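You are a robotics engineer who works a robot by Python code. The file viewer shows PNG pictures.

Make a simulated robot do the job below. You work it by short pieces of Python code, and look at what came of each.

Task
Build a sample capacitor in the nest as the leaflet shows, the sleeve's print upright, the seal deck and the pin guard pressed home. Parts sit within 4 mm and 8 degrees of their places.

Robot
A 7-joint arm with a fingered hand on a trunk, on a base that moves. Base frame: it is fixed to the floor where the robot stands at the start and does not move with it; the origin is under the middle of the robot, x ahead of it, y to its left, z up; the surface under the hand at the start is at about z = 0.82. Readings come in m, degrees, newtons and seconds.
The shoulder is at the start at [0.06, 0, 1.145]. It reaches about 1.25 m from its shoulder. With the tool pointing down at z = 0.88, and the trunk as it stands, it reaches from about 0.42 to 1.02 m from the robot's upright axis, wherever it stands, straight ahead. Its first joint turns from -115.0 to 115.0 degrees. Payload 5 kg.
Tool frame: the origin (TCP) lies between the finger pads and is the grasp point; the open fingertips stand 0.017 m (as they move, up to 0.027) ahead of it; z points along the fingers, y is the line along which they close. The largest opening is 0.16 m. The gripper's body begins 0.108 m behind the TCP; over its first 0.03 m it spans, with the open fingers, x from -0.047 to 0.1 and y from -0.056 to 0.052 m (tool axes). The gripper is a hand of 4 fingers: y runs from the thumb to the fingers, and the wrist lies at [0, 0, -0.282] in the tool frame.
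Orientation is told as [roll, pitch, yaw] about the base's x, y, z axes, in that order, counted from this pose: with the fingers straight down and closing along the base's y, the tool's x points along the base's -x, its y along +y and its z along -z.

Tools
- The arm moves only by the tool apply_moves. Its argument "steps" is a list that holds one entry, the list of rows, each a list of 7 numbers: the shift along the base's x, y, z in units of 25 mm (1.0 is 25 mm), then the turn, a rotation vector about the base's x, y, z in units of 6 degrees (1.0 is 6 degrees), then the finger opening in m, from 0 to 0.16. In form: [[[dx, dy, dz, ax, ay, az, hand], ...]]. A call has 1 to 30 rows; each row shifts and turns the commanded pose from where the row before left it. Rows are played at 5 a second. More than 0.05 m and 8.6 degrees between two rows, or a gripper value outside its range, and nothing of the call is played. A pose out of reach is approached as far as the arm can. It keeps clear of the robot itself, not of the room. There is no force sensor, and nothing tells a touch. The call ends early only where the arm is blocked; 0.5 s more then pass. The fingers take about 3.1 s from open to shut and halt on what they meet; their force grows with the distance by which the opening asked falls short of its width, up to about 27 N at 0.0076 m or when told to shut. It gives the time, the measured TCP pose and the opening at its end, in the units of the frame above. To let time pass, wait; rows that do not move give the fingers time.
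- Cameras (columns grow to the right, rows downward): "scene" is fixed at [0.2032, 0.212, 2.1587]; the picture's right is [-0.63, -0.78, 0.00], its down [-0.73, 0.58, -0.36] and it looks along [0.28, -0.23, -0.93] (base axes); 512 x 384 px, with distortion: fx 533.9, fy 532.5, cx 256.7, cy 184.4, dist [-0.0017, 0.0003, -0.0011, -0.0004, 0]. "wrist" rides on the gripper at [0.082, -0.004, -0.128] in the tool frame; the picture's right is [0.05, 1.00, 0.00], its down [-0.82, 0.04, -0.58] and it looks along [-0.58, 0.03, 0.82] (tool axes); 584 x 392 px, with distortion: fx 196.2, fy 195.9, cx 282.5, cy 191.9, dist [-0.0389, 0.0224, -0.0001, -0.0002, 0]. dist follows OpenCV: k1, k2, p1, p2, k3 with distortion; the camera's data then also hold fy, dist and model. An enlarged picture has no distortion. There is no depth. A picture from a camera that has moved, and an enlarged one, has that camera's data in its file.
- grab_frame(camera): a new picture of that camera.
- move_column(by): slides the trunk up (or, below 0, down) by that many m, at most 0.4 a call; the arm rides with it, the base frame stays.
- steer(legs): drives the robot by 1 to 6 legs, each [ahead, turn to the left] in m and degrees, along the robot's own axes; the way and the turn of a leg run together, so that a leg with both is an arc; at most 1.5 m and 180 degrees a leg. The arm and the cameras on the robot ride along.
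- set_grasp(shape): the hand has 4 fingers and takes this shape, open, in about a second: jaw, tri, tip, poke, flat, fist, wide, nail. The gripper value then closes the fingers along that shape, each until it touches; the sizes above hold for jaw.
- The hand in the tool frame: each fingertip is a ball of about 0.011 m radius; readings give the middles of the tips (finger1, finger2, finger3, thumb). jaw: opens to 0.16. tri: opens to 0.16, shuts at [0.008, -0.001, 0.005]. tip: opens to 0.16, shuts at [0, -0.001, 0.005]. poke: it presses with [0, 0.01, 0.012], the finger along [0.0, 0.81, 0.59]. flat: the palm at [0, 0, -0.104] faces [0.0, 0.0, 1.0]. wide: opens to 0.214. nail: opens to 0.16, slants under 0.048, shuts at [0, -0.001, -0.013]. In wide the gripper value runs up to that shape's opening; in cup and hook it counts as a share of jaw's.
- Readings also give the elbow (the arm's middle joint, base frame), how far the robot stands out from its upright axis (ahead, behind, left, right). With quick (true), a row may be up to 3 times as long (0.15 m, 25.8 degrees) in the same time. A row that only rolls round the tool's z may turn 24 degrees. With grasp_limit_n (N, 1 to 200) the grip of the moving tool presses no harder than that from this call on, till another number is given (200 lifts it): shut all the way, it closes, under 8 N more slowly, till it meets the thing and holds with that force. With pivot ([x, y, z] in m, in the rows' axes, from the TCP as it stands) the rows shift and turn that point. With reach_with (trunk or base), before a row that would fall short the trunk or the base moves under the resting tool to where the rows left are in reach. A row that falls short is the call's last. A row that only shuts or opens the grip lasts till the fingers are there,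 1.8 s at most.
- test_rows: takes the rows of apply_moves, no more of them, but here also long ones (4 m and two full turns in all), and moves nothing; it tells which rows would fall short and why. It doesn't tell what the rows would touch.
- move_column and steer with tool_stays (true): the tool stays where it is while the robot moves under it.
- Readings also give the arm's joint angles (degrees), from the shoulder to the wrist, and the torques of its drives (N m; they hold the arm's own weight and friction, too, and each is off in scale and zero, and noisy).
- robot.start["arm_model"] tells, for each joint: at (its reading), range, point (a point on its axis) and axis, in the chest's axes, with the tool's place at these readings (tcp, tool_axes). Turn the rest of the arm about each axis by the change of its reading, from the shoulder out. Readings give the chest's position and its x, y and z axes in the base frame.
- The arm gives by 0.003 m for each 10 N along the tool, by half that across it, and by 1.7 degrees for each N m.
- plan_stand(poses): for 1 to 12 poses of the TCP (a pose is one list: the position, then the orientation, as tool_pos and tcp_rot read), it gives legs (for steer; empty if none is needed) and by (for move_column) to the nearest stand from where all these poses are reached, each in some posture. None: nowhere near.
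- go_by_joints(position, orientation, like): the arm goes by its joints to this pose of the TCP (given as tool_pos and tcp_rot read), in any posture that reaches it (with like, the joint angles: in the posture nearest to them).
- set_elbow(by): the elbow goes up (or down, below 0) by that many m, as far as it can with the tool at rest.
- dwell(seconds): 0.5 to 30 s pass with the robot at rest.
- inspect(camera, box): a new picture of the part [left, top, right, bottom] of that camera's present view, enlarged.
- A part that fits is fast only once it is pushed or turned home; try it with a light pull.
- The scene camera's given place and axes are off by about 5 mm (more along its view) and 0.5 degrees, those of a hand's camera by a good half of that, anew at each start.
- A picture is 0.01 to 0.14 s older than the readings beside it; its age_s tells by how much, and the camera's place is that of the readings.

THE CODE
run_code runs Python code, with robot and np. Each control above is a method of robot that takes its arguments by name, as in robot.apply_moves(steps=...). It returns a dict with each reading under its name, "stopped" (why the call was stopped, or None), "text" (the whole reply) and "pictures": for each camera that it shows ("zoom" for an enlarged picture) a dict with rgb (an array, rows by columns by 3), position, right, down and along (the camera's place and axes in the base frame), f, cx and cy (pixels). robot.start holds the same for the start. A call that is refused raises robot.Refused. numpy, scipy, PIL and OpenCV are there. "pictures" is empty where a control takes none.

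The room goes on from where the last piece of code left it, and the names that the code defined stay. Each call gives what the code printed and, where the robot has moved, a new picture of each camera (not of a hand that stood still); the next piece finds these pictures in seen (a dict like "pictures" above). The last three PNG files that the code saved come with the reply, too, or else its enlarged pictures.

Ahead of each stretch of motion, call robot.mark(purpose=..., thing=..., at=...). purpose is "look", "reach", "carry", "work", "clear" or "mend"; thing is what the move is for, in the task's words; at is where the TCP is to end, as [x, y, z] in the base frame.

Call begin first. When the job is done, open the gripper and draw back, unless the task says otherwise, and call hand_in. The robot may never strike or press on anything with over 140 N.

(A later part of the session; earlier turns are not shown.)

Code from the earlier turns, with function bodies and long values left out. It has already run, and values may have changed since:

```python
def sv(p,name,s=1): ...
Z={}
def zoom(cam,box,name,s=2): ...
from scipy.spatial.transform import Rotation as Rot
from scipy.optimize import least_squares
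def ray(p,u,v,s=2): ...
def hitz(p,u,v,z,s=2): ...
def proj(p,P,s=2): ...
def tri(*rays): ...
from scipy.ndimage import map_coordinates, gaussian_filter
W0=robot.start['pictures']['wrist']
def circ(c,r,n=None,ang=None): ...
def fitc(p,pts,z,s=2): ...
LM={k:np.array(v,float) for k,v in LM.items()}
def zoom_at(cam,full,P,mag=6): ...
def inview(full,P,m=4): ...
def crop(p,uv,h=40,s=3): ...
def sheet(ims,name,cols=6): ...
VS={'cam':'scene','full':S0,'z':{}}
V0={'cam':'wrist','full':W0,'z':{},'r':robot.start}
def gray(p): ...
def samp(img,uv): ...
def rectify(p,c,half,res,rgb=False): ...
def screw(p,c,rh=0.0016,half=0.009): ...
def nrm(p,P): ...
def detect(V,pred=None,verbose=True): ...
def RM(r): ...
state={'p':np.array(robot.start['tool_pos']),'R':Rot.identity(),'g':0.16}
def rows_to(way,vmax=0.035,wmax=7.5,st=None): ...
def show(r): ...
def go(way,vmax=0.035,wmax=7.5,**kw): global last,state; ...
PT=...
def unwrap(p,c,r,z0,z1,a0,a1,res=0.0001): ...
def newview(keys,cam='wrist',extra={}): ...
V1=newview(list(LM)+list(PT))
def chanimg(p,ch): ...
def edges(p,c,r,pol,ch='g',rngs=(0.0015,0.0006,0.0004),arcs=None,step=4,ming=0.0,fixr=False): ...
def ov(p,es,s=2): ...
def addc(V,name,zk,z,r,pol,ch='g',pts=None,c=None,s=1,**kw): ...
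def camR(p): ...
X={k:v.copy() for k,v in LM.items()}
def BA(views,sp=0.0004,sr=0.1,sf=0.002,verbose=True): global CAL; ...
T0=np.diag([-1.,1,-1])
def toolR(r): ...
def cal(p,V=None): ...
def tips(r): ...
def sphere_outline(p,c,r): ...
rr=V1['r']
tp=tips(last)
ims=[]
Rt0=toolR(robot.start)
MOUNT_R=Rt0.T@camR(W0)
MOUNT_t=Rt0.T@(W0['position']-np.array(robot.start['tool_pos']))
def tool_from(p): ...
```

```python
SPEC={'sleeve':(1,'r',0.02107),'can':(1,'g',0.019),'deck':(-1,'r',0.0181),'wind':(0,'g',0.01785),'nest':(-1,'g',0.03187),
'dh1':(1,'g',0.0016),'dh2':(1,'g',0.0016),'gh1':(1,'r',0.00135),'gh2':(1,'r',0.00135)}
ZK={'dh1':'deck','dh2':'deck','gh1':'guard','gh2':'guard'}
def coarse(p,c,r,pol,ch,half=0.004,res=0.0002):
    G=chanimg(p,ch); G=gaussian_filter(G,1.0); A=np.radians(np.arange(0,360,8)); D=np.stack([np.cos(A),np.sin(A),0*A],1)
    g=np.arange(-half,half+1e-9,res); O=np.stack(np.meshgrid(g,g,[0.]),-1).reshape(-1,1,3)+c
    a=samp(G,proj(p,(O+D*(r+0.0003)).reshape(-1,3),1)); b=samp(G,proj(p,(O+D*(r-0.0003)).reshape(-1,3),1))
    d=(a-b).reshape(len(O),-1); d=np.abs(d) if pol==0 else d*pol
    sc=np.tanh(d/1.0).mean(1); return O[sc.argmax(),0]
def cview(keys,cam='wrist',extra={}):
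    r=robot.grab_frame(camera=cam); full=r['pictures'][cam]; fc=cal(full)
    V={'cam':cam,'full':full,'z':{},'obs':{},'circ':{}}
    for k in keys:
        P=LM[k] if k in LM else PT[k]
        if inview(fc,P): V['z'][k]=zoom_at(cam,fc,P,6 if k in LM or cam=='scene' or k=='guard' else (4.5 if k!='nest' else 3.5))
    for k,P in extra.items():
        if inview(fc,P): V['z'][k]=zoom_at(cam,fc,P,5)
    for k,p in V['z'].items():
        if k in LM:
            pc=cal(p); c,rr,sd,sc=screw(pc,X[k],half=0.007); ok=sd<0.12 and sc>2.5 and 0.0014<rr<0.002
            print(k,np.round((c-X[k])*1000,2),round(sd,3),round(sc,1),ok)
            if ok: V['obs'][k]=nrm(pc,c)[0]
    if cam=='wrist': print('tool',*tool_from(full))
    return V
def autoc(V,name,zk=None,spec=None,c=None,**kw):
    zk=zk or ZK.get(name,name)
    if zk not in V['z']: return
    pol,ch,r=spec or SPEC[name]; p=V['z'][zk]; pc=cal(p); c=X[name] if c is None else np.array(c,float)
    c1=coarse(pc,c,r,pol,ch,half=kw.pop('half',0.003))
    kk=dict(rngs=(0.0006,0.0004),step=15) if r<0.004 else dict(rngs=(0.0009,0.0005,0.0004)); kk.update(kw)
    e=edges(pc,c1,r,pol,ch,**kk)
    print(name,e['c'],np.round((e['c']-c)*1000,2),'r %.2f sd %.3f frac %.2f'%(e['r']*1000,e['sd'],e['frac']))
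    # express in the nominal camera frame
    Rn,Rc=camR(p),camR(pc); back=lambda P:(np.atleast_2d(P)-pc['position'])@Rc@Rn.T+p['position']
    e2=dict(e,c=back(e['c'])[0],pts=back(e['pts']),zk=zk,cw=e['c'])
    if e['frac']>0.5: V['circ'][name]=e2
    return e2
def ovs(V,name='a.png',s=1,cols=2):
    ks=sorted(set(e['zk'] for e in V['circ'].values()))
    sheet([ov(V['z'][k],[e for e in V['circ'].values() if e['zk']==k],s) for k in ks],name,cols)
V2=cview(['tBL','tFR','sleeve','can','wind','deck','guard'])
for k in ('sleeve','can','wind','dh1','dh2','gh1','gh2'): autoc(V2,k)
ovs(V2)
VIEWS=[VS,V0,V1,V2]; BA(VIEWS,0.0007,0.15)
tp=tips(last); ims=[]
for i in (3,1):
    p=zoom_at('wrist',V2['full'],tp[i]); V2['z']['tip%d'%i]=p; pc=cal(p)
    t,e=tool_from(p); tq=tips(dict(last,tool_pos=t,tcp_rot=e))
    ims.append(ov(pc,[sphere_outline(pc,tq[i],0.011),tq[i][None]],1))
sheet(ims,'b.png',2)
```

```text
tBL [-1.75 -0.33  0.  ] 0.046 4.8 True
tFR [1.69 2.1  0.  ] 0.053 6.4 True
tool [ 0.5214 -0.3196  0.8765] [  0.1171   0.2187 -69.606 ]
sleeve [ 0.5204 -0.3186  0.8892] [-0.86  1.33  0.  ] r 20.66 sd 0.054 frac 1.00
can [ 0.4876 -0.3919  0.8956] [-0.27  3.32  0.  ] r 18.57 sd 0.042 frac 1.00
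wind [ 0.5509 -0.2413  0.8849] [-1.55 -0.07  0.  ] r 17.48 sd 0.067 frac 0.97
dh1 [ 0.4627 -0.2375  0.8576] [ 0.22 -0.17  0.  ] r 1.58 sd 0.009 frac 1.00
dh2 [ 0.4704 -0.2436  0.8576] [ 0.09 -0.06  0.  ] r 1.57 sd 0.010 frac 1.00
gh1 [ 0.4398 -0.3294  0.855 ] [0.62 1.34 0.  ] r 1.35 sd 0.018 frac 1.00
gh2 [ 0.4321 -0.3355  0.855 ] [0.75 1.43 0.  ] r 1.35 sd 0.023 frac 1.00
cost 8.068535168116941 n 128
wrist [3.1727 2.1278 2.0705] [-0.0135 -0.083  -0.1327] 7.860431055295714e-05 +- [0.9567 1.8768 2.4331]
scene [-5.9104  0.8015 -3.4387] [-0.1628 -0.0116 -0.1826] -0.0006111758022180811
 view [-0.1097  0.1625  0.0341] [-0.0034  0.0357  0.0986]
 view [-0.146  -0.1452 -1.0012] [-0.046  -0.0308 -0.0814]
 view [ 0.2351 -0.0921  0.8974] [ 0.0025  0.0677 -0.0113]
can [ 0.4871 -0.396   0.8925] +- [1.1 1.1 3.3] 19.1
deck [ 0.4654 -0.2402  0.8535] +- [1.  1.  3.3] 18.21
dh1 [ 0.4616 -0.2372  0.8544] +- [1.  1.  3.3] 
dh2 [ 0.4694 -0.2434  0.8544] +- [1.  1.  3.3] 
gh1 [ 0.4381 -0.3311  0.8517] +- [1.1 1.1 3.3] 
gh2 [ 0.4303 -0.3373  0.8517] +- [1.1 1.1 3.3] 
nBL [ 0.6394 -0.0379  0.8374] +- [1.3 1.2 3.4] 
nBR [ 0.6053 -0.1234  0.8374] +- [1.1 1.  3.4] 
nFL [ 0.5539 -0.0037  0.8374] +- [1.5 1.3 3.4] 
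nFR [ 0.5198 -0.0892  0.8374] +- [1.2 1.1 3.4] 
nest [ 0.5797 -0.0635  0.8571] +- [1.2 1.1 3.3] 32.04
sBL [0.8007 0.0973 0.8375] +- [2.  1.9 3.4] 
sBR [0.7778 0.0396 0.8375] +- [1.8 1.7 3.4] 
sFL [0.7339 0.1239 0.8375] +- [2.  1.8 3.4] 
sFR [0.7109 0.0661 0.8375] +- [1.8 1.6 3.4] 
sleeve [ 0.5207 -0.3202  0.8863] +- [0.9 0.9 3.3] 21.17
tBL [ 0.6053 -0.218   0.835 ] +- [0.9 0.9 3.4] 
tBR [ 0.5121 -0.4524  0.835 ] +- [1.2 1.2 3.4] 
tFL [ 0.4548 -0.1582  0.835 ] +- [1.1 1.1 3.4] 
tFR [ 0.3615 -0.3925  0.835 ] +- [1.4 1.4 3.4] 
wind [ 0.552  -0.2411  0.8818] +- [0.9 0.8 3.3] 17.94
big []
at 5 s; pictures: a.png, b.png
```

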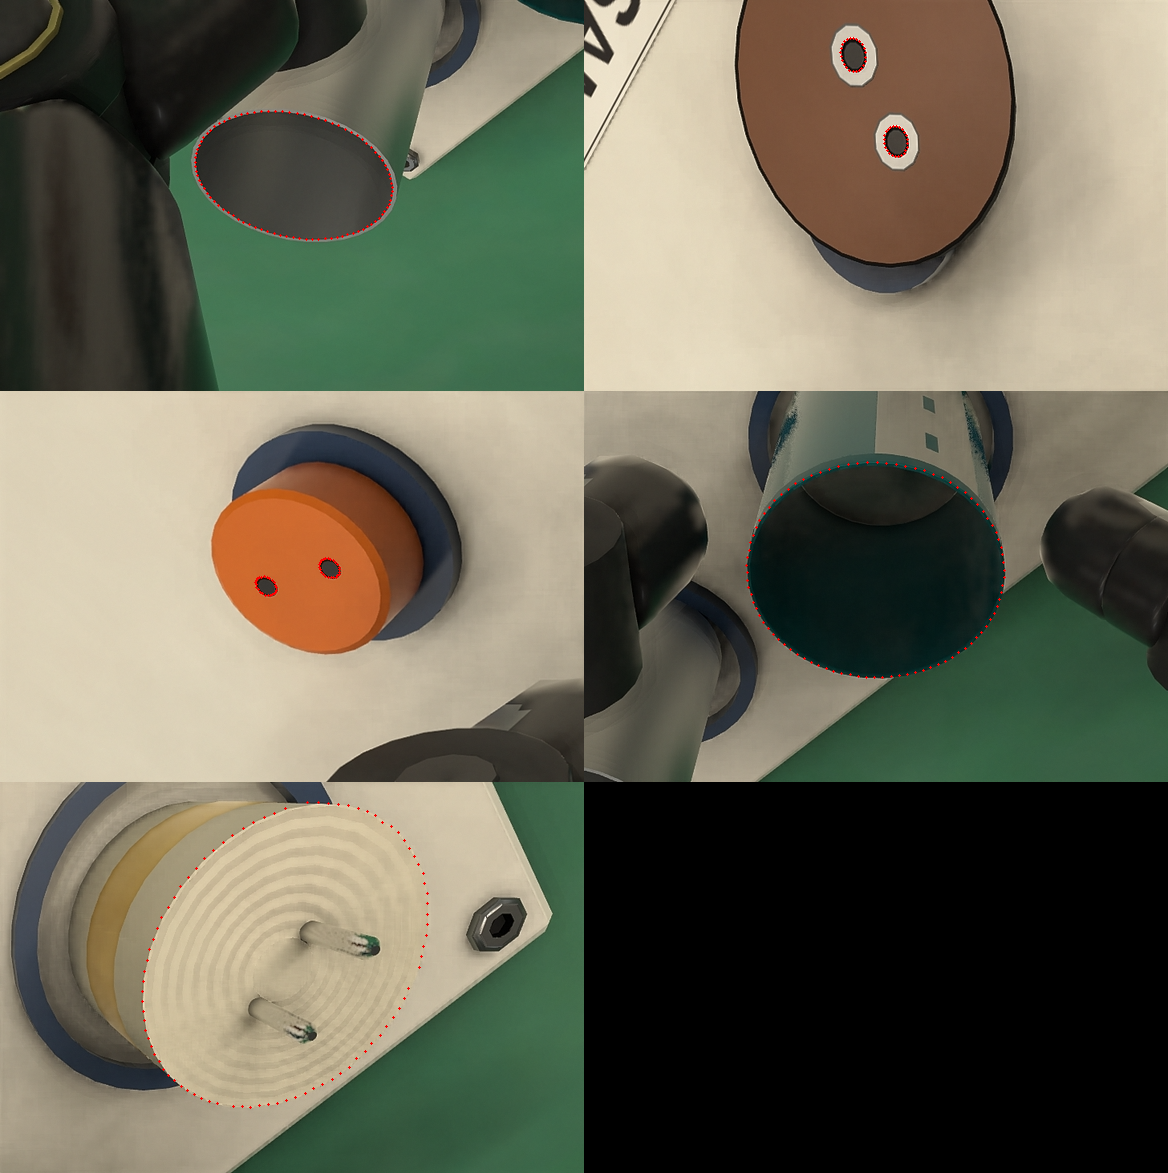

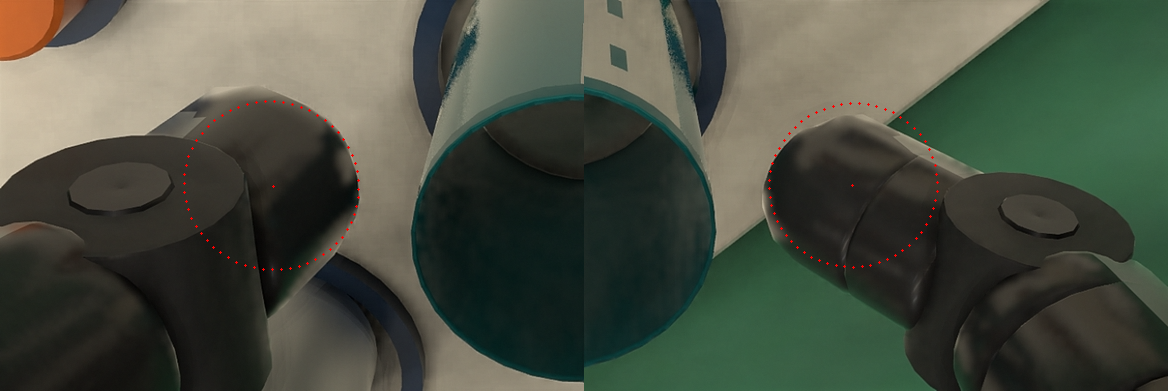

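```python
def grip(g,lim=None,n=1):
    global last
    kw={} if lim is None else {'grasp_limit_n':lim}
    r=robot.apply_moves(steps=[[[0,0,0,0,0,0,g]]*n],**kw); state['g']=g; last=r; show(r); return r
V2['cmd']=(np.array([0.5218,-0.3192,0.879]),Rot.from_euler('z',-70,degrees=True)); V1['cmd']=(np.array([0.5178,-0.3233,0.955]),Rot.from_euler('z',-70,degrees=True))
grip(0.0,8)
V3=cview(['tBL','tFR','sleeve','wind','deck','guard'])
for k in ('sleeve','wind','dh1','dh2','gh1','gh2'): autoc(V3,k)
p=zoom_at('wrist',cal(V3['full']),X['sleeve']-[0,0,0.015],3.5); sv(p,'a.png',2)
```

```text
stopped None
time 7.0
tool_pos [0.5201, -0.3177, 0.8777]
tcp_rot [0.1, 0.2, -69.7]
finger_gap 0.0397
fingertips [[0.0297, 0.1099, -0.0034], [-0.0002, 0.0288, 0.0057], [-0.0305, 0.1115, -0.0027], [0.0004, -0.0317, 0.0038]]
joint angles [37.2, 32.3, 2.9, 119.3, -2.8, 28.5, -52.5]
joint torques [0.64, -34.2, 0.79, -7.43, 0.33, 0.1, 0.08]
tBL [-0.71 -0.11  0.  ] 0.048 4.7 True
tFR [0.78 0.98 0.  ] 0.05 6.4 True
tool [ 0.5215 -0.3196  0.8766] [  0.1245   0.2155 -69.6004]
sleeve [ 0.52   -0.3203  0.8863] [-0.62 -0.09  0.  ] r 21.13 sd 0.094 frac 0.92
wind [ 0.5514 -0.2411  0.8818] [-0.68  0.    0.  ] r 17.77 sd 0.078 frac 0.99
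dh1 [ 0.4617 -0.2372  0.8544] [ 0.09 -0.03  0.  ] r 1.61 sd 0.009 frac 1.00
dh2 [ 0.4695 -0.2434  0.8544] [0.03 0.01 0.  ] r 1.60 sd 0.007 frac 1.00
gh1 [ 0.4384 -0.3305  0.8517] [0.27 0.62 0.  ] r 1.36 sd 0.019 frac 1.00
gh2 [ 0.4306 -0.3367  0.8517] [0.32 0.65 0.  ] r 1.37 sd 0.021 frac 1.00
at 7 s; pictures: scene, wrist, a.png
```

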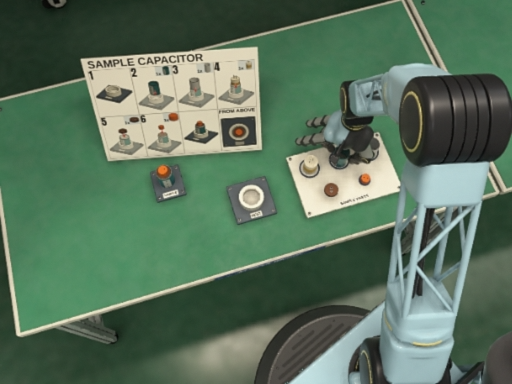

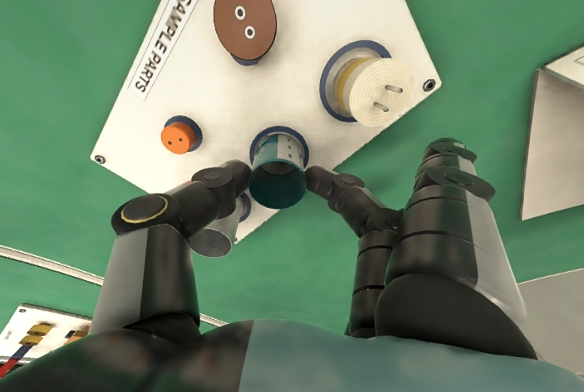

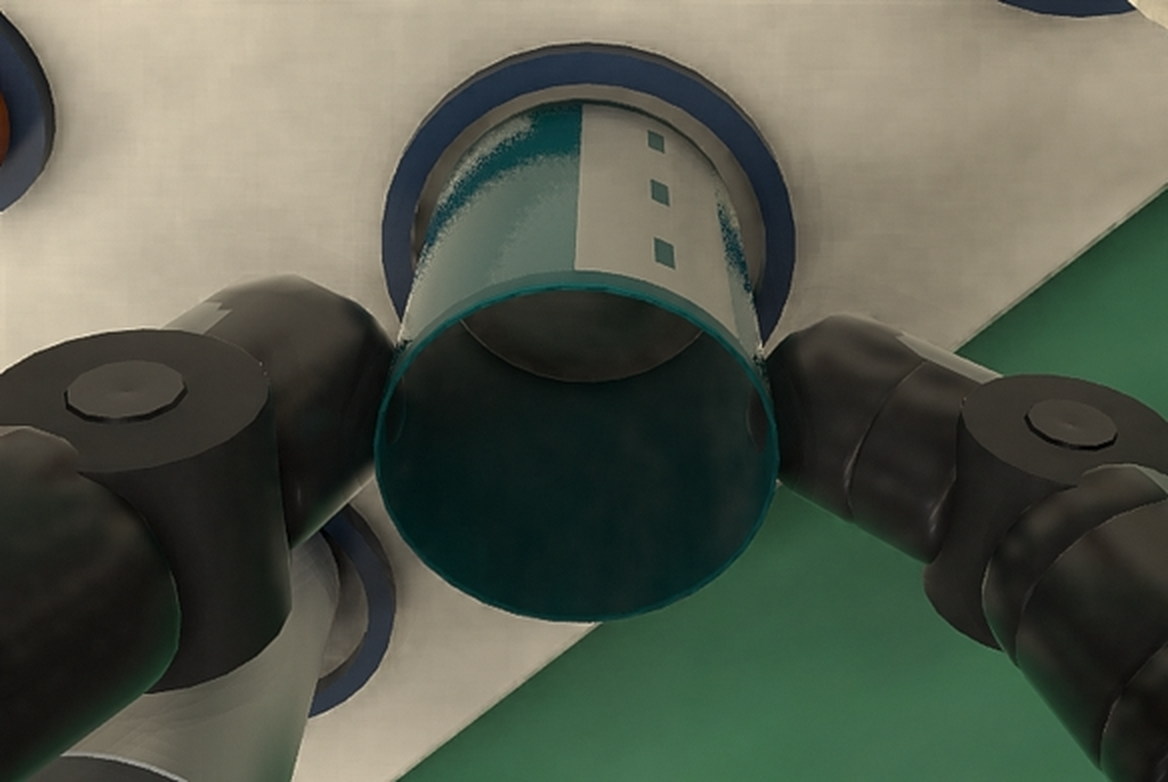

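```python
def Rz(a): return Rot.from_euler('z',a,degrees=True)
def arc_rows(p1,R1,g,ztop,n=16,up=0.28,dn=0.25,g_from=0.2,g_to=0.8):
    """rise, swing over, come down: one flowing path from the commanded pose"""
    p0=state['p'];R0=state['R'];g0=state['g'];p1=np.array(p1,float);R1=R1 if isinstance(R1,Rot) else Rz(R1)
    ss=lambda t:(lambda u:u*u*(3-2*u))(np.clip(t,0,1))
    rv=(R1*R0.inv()).as_rotvec(); way=[]
    for i in range(1,n+1):
        t=i/n; h=ss((t-up*0.7)/(1-up*0.7-dn*0.5)); p=p0+(p1-p0)*h
        p[2]=p0[2]+(ztop-p0[2])*ss(t/up)+(p1[2]-ztop)*ss((t-(1-dn))/dn)
        k=np.clip((t-up*0.5)/(1-up*0.5-dn*0.3),0,1); k=0.6*k+0.4*ss(k)
        way.append((p,Rot.from_rotvec(rv*k)*R0,g0+(g-g0)*ss((t-g_from)/(g_to-g_from))))
    return way
def chk(way):
    rows,_=rows_to(way,0.049,8.5); print(len(way),len(rows),'max',max(np.linalg.norm(r[:3]) for r in rows)*25,max(np.linalg.norm(r[3:6]) for r in rows)*6)
    for w in way: print(np.round(w[0],4),np.round(w[1].as_euler('xyz',degrees=True),1) if isinstance(w[1],Rot) else w[1],round(w[2],3))
PT['nest']=X['nest']
for k in LM: LM[k]=X[k].copy()
way=arc_rows([0.5797,-0.0623,0.910],-0.3,0.0,0.962,n=18); way.append(way[-1]); chk(way)
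robot.mark(purpose='carry',thing='sleeve',at=[0.5797,-0.0623,0.885])
r=go(way,0.049,8.5)
```

```text
19 19 max 32.231225317696335 5.913950944770744
[ 0.5218 -0.3192  0.8875] [  0.   0. -70.] 0.0
[ 0.5218 -0.3192  0.9078] [  0.   0. -70.] 0.0
[ 0.5218 -0.3192  0.9322] [  0.    0.  -68.5] 0.0
[ 0.5221 -0.3181  0.9529] [  0.    0.  -64.8] 0.0
[ 0.5241 -0.3089  0.962 ] [  0.    0.  -60.4] 0.0
[ 0.5279 -0.2919  0.962 ] [  0.    0.  -55.5] 0.0
[ 0.5332 -0.2688  0.962 ] [  0.    0.  -50.1] 0.0
[ 0.5394 -0.2412  0.962 ] [  0.    0.  -44.5] 0.0
[ 0.5462 -0.2108  0.962 ] [  0.    0.  -38.6] 0.0
[ 0.5533 -0.1794  0.962 ] [  0.    0.  -32.7] 0.0
[ 0.5603 -0.1485  0.962 ] [  0.    0.  -26.8] 0.0
[ 0.5667 -0.12    0.962 ] [  0.    0.  -21.1] 0.0
[ 0.5722 -0.0955  0.962 ] [  0.    0.  -15.7] 0.0
[ 0.5765 -0.0766  0.9602] [  0.    0.  -10.7] 0.0
[ 0.5791 -0.0651  0.9485] [ 0.   0.  -6.2] 0.0
[ 0.5797 -0.0623  0.9317] [ 0.   0.  -2.4] 0.0
[ 0.5797 -0.0623  0.9166] [ 0.   0.  -0.3] 0.0
[ 0.5797 -0.0623  0.91  ] [ 0.   0.  -0.3] 0.0
[ 0.5797 -0.0623  0.91  ] [ 0.   0.  -0.3] 0.0
stopped None
time 11.2
tool_pos [0.5791, -0.0618, 0.9105]
tcp_rot [0.1, 0.1, -0.3]
finger_gap 0.0397
fingertips [[0.0295, 0.1013, 0.0028], [-0.0002, 0.0288, 0.0057], [-0.0307, 0.1031, 0.0017], [0.0004, -0.0317, 0.0038]]
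joint angles [24.2, 27.8, 20.4, 124.3, -18.3, 30.9, -79.9]
joint torques [1.4, -30.3, 2.99, -7.64, 0.29, 0.25, 0.05]
at 11 s; pictures: scene, wrist
```

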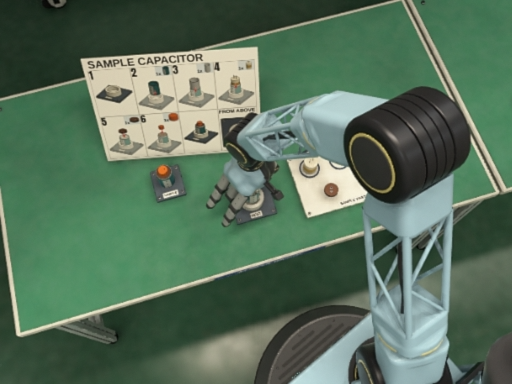

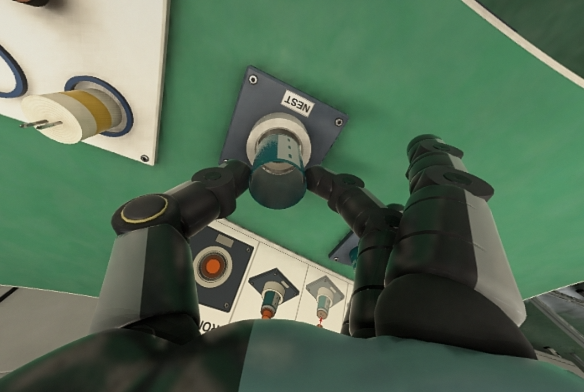

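```python
V4=cview(['tBL','nFR','nFL','sFR','nest','wind'],extra={'held':state['p']+[0,0,-0.015]})
V4['cmd']=(state['p'].copy(),state['R'])
autoc(V4,'nest',arcs=[(90,270)]); autoc(V4,'wind')
sv(V4['z']['held'],'a.png',2); sv(V4['z']['nest'],'b.png',2)
BA(VIEWS+[V4],0.001,0.15); VIEWS.append(V4)
```

```text
tBL [0.83 0.08 0.  ] 0.04 5.1 True
nFR [ 1.05 -0.25  0.  ] 0.042 6.3 True
nFL [ 0.89 -0.58  0.  ] 0.039 6.0 True
sFR [ 4.1 -2.3  0. ] 0.246 1.2 False
tool [ 0.5807 -0.0622  0.9101] [ 0.0625  0.1887 -0.2265]
nest [ 0.5804 -0.0639  0.8571] [ 0.71 -0.37  0.  ] r 31.81 sd 0.053 frac 0.96
wind [ 0.553  -0.2407  0.8818] [0.97 0.38 0.  ] r 17.91 sd 0.053 frac 0.97
cost 8.127428513125551 n 140
wrist [3.427  1.8507 1.9085] [-0.0281 -0.1307 -0.055 ] 0.00033967606750803277 +- [0.9246 1.7854 2.4237]
scene [-6.9168  0.9766 -2.4942] [-0.1449  0.0214 -0.0986] -0.0004958976291799938
 view [ 0.0546  0.227  -0.2371] [-0.0344  0.0289  0.0954]
 view [-0.0989 -0.2591 -1.2001] [-0.0437 -0.0293 -0.0849]
 view [ 0.3024 -0.2345  0.7517] [-0.0042  0.064  -0.0154]
 view [-0.327   0.1031  0.5262] [ 0.0315  0.0064 -0.0125]
can [ 0.4871 -0.3956  0.8924] +- [1.1 1.1 3.1] 19.09
deck [ 0.4657 -0.24    0.8534] +- [0.9 0.9 3.1] 18.2
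dh1 [ 0.4618 -0.2369  0.8542] +- [0.9 0.9 3.1] 
dh2 [ 0.4697 -0.2431  0.8543] +- [0.9 0.9 3.1] 
gh1 [ 0.4383 -0.3308  0.8516] +- [1.  1.  3.1] 
gh2 [ 0.4304 -0.337   0.8516] +- [1.  1.  3.1] 
nBL [ 0.6399 -0.038   0.8372] +- [1.2 1.2 3.2] 
nBR [ 0.6057 -0.1235  0.8372] +- [1.  1.  3.2] 
nFL [ 0.5545 -0.0037  0.8372] +- [1.1 1.1 3.2] 
nFR [ 0.5203 -0.0892  0.8372] +- [1.  1.  3.2] 
nest [ 0.5801 -0.0636  0.8568] +- [1.1 1.  3.1] 31.98
sBL [0.8014 0.0968 0.8372] +- [1.7 1.7 3.2] 
sBR [0.7783 0.0392 0.8372] +- [1.6 1.6 3.2] 
sFL [0.7346 0.1234 0.8372] +- [1.6 1.6 3.2] 
sFR [0.7115 0.0658 0.8372] +- [1.5 1.5 3.2] 
sleeve [ 0.5207 -0.32    0.8862] +- [1.  1.  3.1] 21.15
tBL [ 0.6055 -0.2181  0.835 ] +- [1.  1.  3.2] 
tBR [ 0.512  -0.4521  0.835 ] +- [1.2 1.2 3.2] 
tFL [ 0.4552 -0.158   0.835 ] +- [0.9 0.9 3.2] 
tFR [ 0.3616 -0.3919  0.835 ] +- [1.2 1.1 3.2] 
wind [ 0.5522 -0.241   0.8816] +- [0.9 0.9 3.1] 17.94
big []
at 11 s; pictures: a.png, b.png
```

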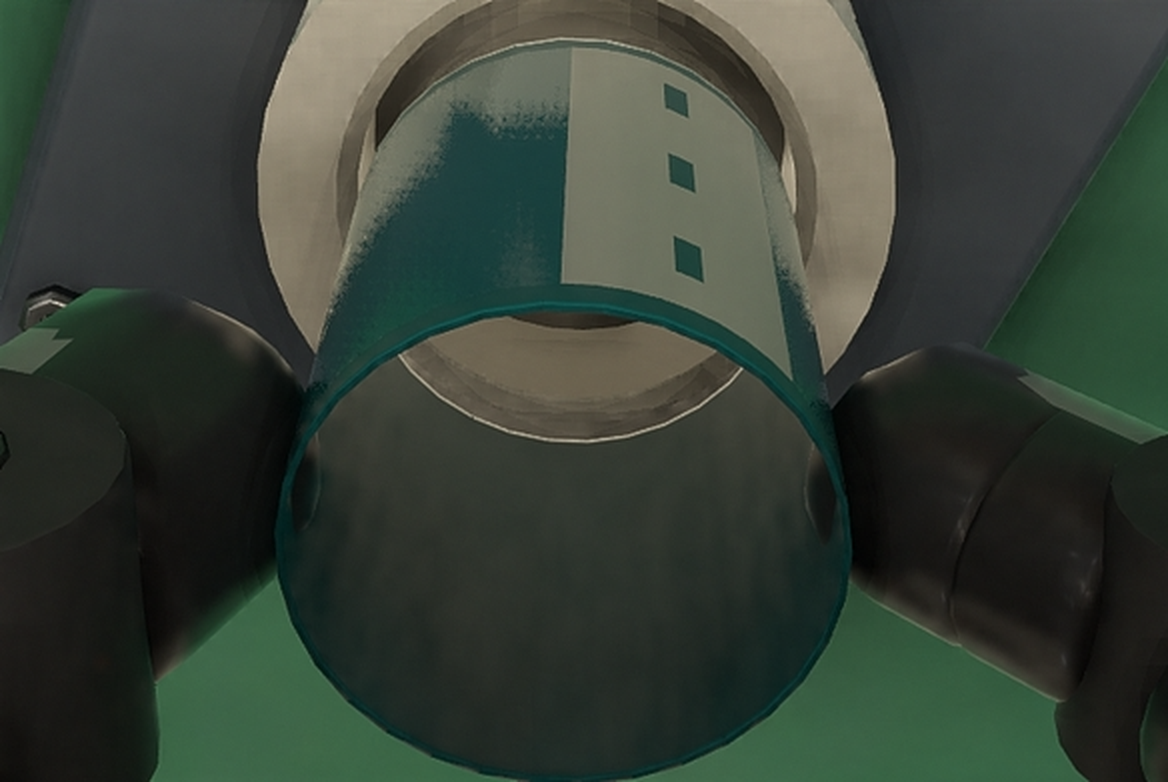

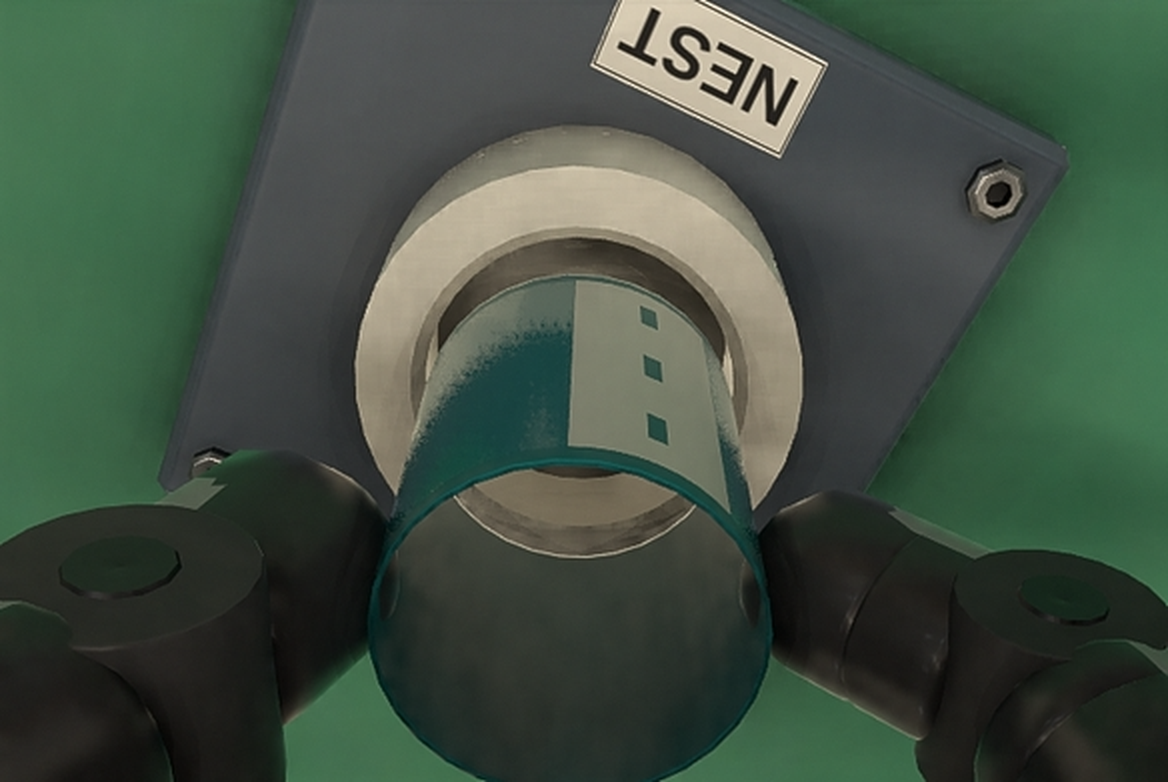

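```python
def fit3(p,pts,r,c0,s=2,n=None):
    """centre (x,y,z) of a level circle of known radius (per point allowed) through picture points"""
    rays=[ray(p,u,v,s) for u,v in pts]; o=rays[0][0]; D=np.array([d for _,d in rays])
    def f(c):
        P=o+D*((c[2]-o[2])/D[:,2])[:,None]; return (np.linalg.norm(P[:,:2]-c[:2],axis=1)-r)*1000
    s_=least_squares(f,c0,x_scale=0.001,loss='soft_l1',f_scale=0.1); return s_.x,s_.fun.std()
pc=cal(V4['z']['held'],V4)
e=edges(pc,coarse(pc,np.array([0.5803,-0.0633,0.9187]),0.02115,1,'r'),0.02115,1,'r',rngs=(0.0008,0.0004),arcs=[(-70,70)]); print(e['c'],e['r'],e['sd'],e['frac'])
top=[(277,550),(852,545),(563,302),(400,346),(735,350),(400,738),(730,740),(560,782)]
print('top',fit3(pc,top,0.02115,[0.58,-0.063,0.92]))
bot=[(572,42),(460,66),(680,64),(400,110),(750,122),(583,438),(480,415),(680,415),(405,358),(738,370)]
print('bot',fit3(pc,bot,np.array([0.02115]*5+[0.0205]*5),[0.58,-0.063,0.867]))
for z in(0.865,0.867,0.869): print(z,fitc(pc,bot,z))
pn=cal(V4['z']['nest'],V4)
print('chamfer out',fitc(pn,[(577,227),(411,385),(748,385),(470,265),(690,268)],X['nest'][2]))
for z in (0.8545,0.855): print('bore',z,fitc(pn,[(577,238),(426,370),(733,370),(480,274),(680,276)],z))
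ps=cal(VS['z']['nest'],VS); ps2=cal(Z['nest'],VS)
print('bore scene',fit3(ps2,[(497,248),(599,345),(499,438),(398,347)],0.022,[0.58,-0.063,0.855]),fitc(ps2,[(497,248),(599,345),(499,438),(398,347)],0.855))
for z in(0.838,0.840,0.842,0.844): print('floor',z,hitz(ps2,497,274,z)-X['nest'],np.linalg.norm((hitz(ps2,497,274,z)-X['nest'])[:2]))
unwrap(pc,[0.5803,-0.0633],0.02115,0.86,0.925,110,250).save('a.png')
```

```text
[ 0.5812 -0.0635  0.9187] 0.021491918540641464 0.06081544031615512 0.7714285714285715
top (array([ 0.5804, -0.0634,  0.92  ]), np.float64(0.07381342167182287))
bot (array([ 0.5804, -0.0636,  0.866 ]), np.float64(0.18636148683735856))
0.865 (array([ 0.5805, -0.0636,  0.0209]), np.float64(0.0004349257264679128))
0.867 (array([ 0.5796, -0.0636,  0.0207]), np.float64(0.0004299191913937975))
0.869 (array([ 0.5787, -0.0636,  0.0205]), np.float64(0.0004249126563572181))
chamfer out (array([ 0.5802, -0.0635,  0.0241]), np.float64(7.783361145352607e-05))
bore 0.8545 (array([ 0.5806, -0.0635,  0.0223]), np.float64(0.00016785855702597732))
bore 0.855 (array([ 0.5804, -0.0635,  0.0222]), np.float64(0.00016740302186865272))
bore scene (array([ 0.5824, -0.0656,  0.8474]), np.float64(0.03949371151276086)) (array([ 0.5802, -0.0639,  0.0219]), np.float64(4.07201091777408e-05))
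floor 0.838 [ 0.0177 -0.0137 -0.0188] 0.022408082649844577
floor 0.84 [ 0.0171 -0.0133 -0.0168] 0.021665872821883776
floor 0.842 [ 0.0165 -0.0128 -0.0148] 0.02092366672198965
floor 0.844 [ 0.0159 -0.0124 -0.0128] 0.020181464761479542
at 11 s; pictures: a.png
```

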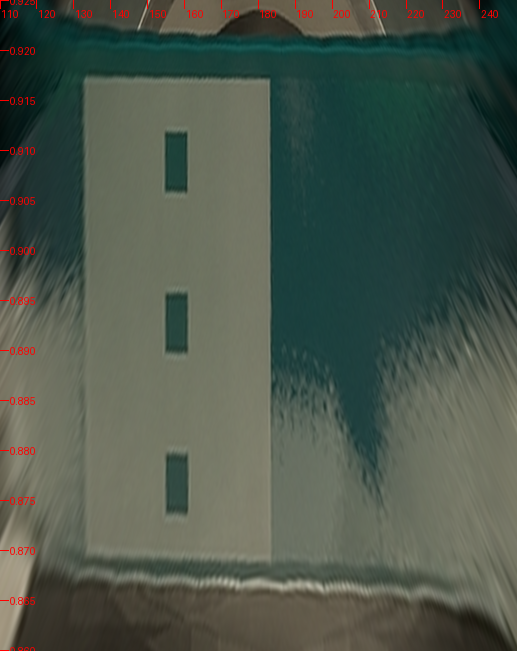

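```python
robot.mark(purpose='carry',thing='sleeve',at=[0.5795,-0.0624,0.883])
r=go([([0.5795,-0.0624,0.900],-0.3,0.0,2),([0.5795,-0.0624,0.888],-0.3,0.0,2),([0.5795,-0.0624,0.883],-0.3,0.0,2),([0.5795,-0.0624,0.883],-0.3,0.0,1)])
V5=cview(['tBL','nFR','nFL','nest'],extra={'held':state['p']+[0,0,-0.005]})
V5['cmd']=(state['p'].copy(),state['R'])
autoc(V5,'nest',arcs=[(100,260)])
def locate(V,sp=0.001,sr=0.15):
    """pose of one view from the mapped landmarks"""
    pc=cal(V['full']); R0=camR(pc); t0=pc['position']; fs=1+CAL[V['cam']][6]; tcp=t0+R0@np.array([0,0,0.152])
    obs=list(V['obs'].items())+[(k,nrm(V['z'][e['zk']],e['c'])[0]) for k,e in V['circ'].items() if k in X]
    def pose(d):
        Q=Rot.from_rotvec(d[3:]).as_matrix(); return Q@R0,tcp+Q@(t0-tcp)+d[:3]
    def f(d):
        R,t=pose(d); res=[]
        for k,n in obs:
            q=R.T@(X[k]-t); res+=list((fs*q[:2]/q[2]-n)*q[2]/(0.00004+0.0002*np.linalg.norm(q)))
        return np.array(res+list(d[:3]/sp)+list(d[3:]/np.radians(sr)))
    s=least_squares(f,np.zeros(6),x_scale=0.001,loss='soft_l1',f_scale=2); V['pose']=(*pose(s.x),fs)
    t,e=tool_from(V['full']); V['tool']=t+s.x[:3]
    sd=np.sqrt(np.diag(np.linalg.inv(s.jac.T@s.jac)))
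    print('located',[k for k,_ in obs],'shift',s.x[:3]*1000,np.degrees(s.x[3:]),'+-',np.round(sd[:3]*1000,2),'cost %.1f'%s.cost,'tool',V['tool'],'cmd',state['p'])
def circ3(p,c,r,pol,ch='g',**kw):
    """level circle of known radius: x, y and z"""
    c=coarse(p,np.array(c,float),r,pol,ch,half=kw.pop('half',0.003))
    e=edges(p,c,r,pol,ch,**{'rngs':(0.0009,0.0005,0.0004),**kw}); o=p['position']
    e['c3']=o+(e['c']-o)*r/e['r']; print('circle',e['c3'],'r at z %.2f sd %.3f frac %.2f'%(e['r']*1000,e['sd'],e['frac'])); return e
locate(V5)
pc=cal(V5['z']['held'],V5); e=circ3(pc,[0.5802,-0.0635,0.893],0.02115,1,'r'); ov(pc,[e]).save('a.png')
```

```text
stopped None
time 12.7
tool_pos [0.5773, -0.0627, 0.883]
tcp_rot [0.1, 0.1, -0.3]
finger_gap 0.0397
fingertips [[0.0295, 0.1013, 0.0028], [-0.0002, 0.0288, 0.0057], [-0.0307, 0.1031, 0.0017], [0.0004, -0.0317, 0.0038]]
joint angles [22.7, 30.6, 18.6, 124.6, -20.1, 27.8, -78.2]
joint torques [1.2, -31.46, 3.25, -6.08, 0.33, 0.3, 0.1]
tBL [-1.09  0.46  0.  ] 0.042 5.2 True
nFR [-0.79 -0.39  0.  ] 0.042 6.1 True
nFL [-1.03 -0.72  0.  ] 0.039 4.6 True
tool [ 0.5792 -0.0625  0.8817] [ 0.1371  0.194  -0.1712]
nest [ 0.579  -0.064   0.8568] [-1.13 -0.44  0.  ] r 31.82 sd 0.062 frac 0.97
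located ['tBL', 'nFR', 'nFL', 'nest'] shift [0.6762 0.457  0.8536] [-0.0519 -0.0213 -0.0769] +- [0.12 0.07 0.15] cost 0.9 tool [ 0.5799 -0.0621  0.8826] cmd [ 0.5795 -0.0624  0.883 ]
circle [ 0.58   -0.0635  0.8923] r at z 21.03 sd 0.078 frac 0.92
at 13 s; pictures: scene, wrist, a.png
```

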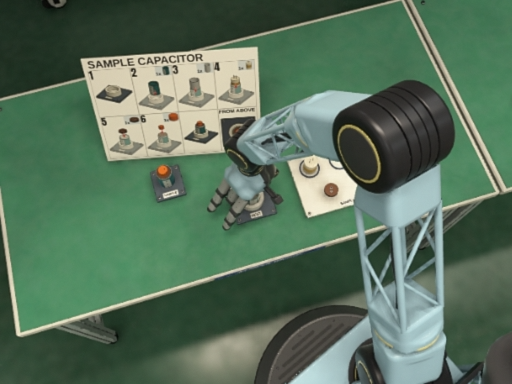

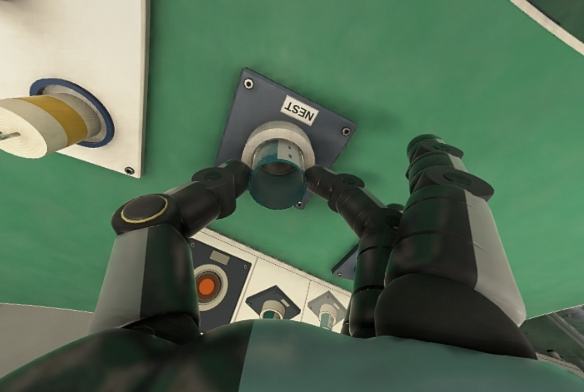

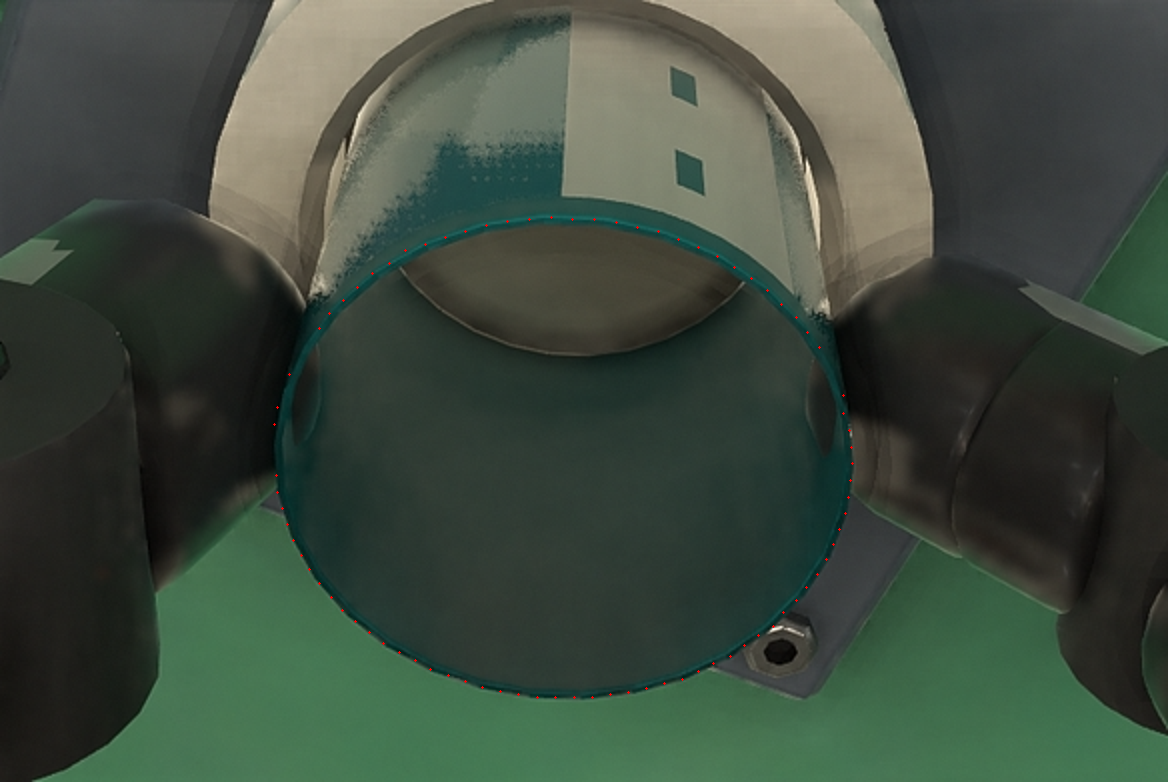

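```python
for uv in [(300,395),(828,402),(316,345),(303,445),(818,355),(830,455)]:
    o,d=ray(pc,*uv); P=o+d*(V5['tool'][0]-o[0])/d[0]; print(uv,P,P-V5['tool'])
def campose(p,yaw):
    R=Rz(yaw).as_matrix()@T0; q=dict(W0); Rc=R@MOUNT_R
    q.update(position=np.array(p)+R@MOUNT_t,right=Rc[:,0],down=Rc[:,1],along=Rc[:,2]); return cal(q)
for z in(0.89,0.93):
  for yaw in(-40,-30,-20,-10,0,20,40,50,60):
    q=campose([0.4871,-0.3956,z],yaw); print(z,yaw,{k:np.round(proj(q,P,1)[0]).astype(int).tolist() for k,P in(('sl',[0.58,-0.0635,0.875]),('tBR',X['tBR']),('tFR',X['tFR']),('tBL',X['tBL']),('guard',PT['guard']))})
```

```text
(300, 395) [ 0.5799 -0.0842  0.8823] [ 0.     -0.0221 -0.0003]
(828, 402) [ 0.5799 -0.0428  0.8803] [ 0.      0.0192 -0.0023]
(316, 345) [ 0.5799 -0.0839  0.8745] [ 0.     -0.0218 -0.0081]
(303, 445) [ 0.5799 -0.083   0.8894] [ 0.     -0.0209  0.0068]
(818, 355) [ 0.5799 -0.043   0.8729] [ 0.      0.0191 -0.0096]
(830, 455) [ 0.5799 -0.0434  0.888 ] [0.     0.0187 0.0054]
0.89 -40 {'sl': [4016, -1220], 'tBR': [255, 195], 'tFR': [176, 15], 'tBL': [501, 139], 'guard': [305, 56]}
0.89 -30 {'sl': [1416, -56], 'tBR': [246, 190], 'tFR': [198, -7], 'tBL': [476, 173], 'guard': [324, 64]}
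0.89 -20 {'sl': [854, 150], 'tBR': [239, 185], 'tFR': [227, -24], 'tBL': [452, 199], 'guard': [340, 75]}
0.89 -10 {'sl': [665, 219], 'tBR': [232, 178], 'tFR': [260, -33], 'tBL': [428, 221], 'guard': [353, 88]}
0.89 0 {'sl': [572, 256], 'tBR': [226, 170], 'tFR': [295, -34], 'tBL': [405, 237], 'guard': [362, 103]}
0.89 20 {'sl': [463, 298], 'tBR': [219, 152], 'tFR': [357, -9], 'tBL': [358, 260], 'guard': [371, 135]}
0.89 40 {'sl': [386, 321], 'tBR': [218, 131], 'tFR': [398, 39], 'tBL': [312, 271], 'guard': [367, 164]}
0.89 50 {'sl': [352, 327], 'tBR': [221, 120], 'tFR': [409, 65], 'tBL': [289, 273], 'guard': [361, 177]}
0.89 60 {'sl': [319, 331], 'tBR': [226, 110], 'tFR': [414, 92], 'tBL': [266, 273], 'guard': [354, 188]}
0.93 -40 {'sl': [1426, -324], 'tBR': [258, 177], 'tFR': [197, 23], 'tBL': [468, 127], 'guard': [301, 56]}
0.93 -30 {'sl': [872, 22], 'tBR': [251, 173], 'tFR': [216, 6], 'tBL': [450, 157], 'guard': [316, 62]}
0.93 -20 {'sl': [680, 136], 'tBR': [244, 168], 'tFR': [239, -7], 'tBL': [431, 181], 'guard': [329, 71]}
0.93 -10 {'sl': [588, 193], 'tBR': [239, 162], 'tFR': [265, -14], 'tBL': [412, 201], 'guard': [340, 82]}
0.93 0 {'sl': [529, 229], 'tBR': [234, 154], 'tFR': [292, -15], 'tBL': [392, 218], 'guard': [348, 94]}
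0.93 20 {'sl': [445, 273], 'tBR': [228, 138], 'tFR': [342, 4], 'tBL': [351, 240], 'guard': [356, 121]}
0.93 40 {'sl': [377, 297], 'tBR': [228, 119], 'tFR': [377, 42], 'tBL': [309, 251], 'guard': [354, 147]}
0.93 50 {'sl': [346, 304], 'tBR': [231, 110], 'tFR': [387, 64], 'tBL': [288, 253], 'guard': [350, 159]}
0.93 60 {'sl': [316, 308], 'tBR': [235, 101], 'tFR': [392, 86], 'tBL': [268, 253], 'guard': [344, 169]}
at 13 s; pictures: none, as the robot has not moved
```

```python
robot.mark(purpose='clear',thing='sleeve',at=[0.5795,-0.0624,0.94])
grip(0.058)
robot.mark(purpose='reach',thing='can',at=[0.4868,-0.3945,0.889])
way=arc_rows([0.4868,-0.3945,0.925],-6,0.058,0.945,n=16,up=0.25,dn=0.2); way.append(way[-1])
r=go(way,0.049,8.5)
PT['can']=X['can']
V6=cview(['tBR','tFR','tBL','can','guard','deck'],extra={'print':np.array([0.58,-0.0635,0.875])}); V6['cmd']=(state['p'].copy(),state['R'])
for k in('can','gh1','gh2','dh1','dh2'): autoc(V6,k)
locate(V6); ovs(V6)
if 'print' in V6['z']:
    sv(V6['z']['print'],'b.png',2); unwrap(cal(V6['z']['print'],V6),[0.5801,-0.0635],0.02115,0.85,0.897,160,330).save('c.png')
```

```text
stopped None
time 14.4
tool_pos [0.5771, -0.0626, 0.8828]
tcp_rot [0.1, 0.1, -0.3]
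finger_gap 0.0579
fingertips [[0.0302, 0.1226, -0.0122], [-0.0003, 0.0395, 0.0062], [-0.0302, 0.117, -0.0085], [0.0004, -0.0424, 0.0042]]
joint angles [22.7, 30.6, 18.6, 124.6, -20.1, 27.8, -78.2]
joint torques [0.65, -31.65, 2.84, -6.78, 0.3, 0.18, 0.12]
stopped None
time 18.0
tool_pos [0.4854, -0.3955, 0.9251]
tcp_rot [0.0, 0.1, -5.7]
finger_gap 0.0578
fingertips [[0.0308, 0.1244, -0.0152], [-0.0003, 0.0395, 0.0062], [-0.0297, 0.1225, -0.0131], [0.0004, -0.0424, 0.0042]]
joint angles [57.2, 30.3, 17.7, 116.0, -15.4, 36.0, -113.5]
joint torques [0.54, -34.22, 2.81, -8.12, 0.24, 0.17, 0.14]
tBR [1.35 0.08 0.  ] 0.076 4.2 True
tBL [4.61 3.65 0.  ] 0.294 2.4 False
tool [ 0.487  -0.3934  0.9255] [-0.0521  0.1604 -5.6011]
can [ 0.4886 -0.3954  0.8924] [1.54 0.24 0.  ] r 19.24 sd 0.066 frac 0.94
gh1 [ 0.4394 -0.3301  0.8516] [1.18 0.66 0.  ] r 1.37 sd 0.014 frac 1.00
gh2 [ 0.4315 -0.3363  0.8516] [1.14 0.62 0.  ] r 1.36 sd 0.014 frac 1.00
dh1 [ 0.463  -0.236   0.8542] [1.12 0.93 0.  ] r 1.64 sd 0.026 frac 1.00
dh2 [ 0.4708 -0.2423  0.8543] [1.15 0.85 0.  ] r 1.62 sd 0.026 frac 1.00
located ['tBR', 'can', 'gh1', 'gh2', 'dh1', 'dh2'] shift [-1.205  -0.3923 -0.7806] [ 0.0396 -0.1268 -0.018 ] +- [0.13 0.09 0.12] cost 3.6 tool [ 0.4858 -0.3938  0.9247] cmd [ 0.4868 -0.3945  0.925 ]
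at 18 s; pictures: scene, wrist, a.png, b.png, c.png
```

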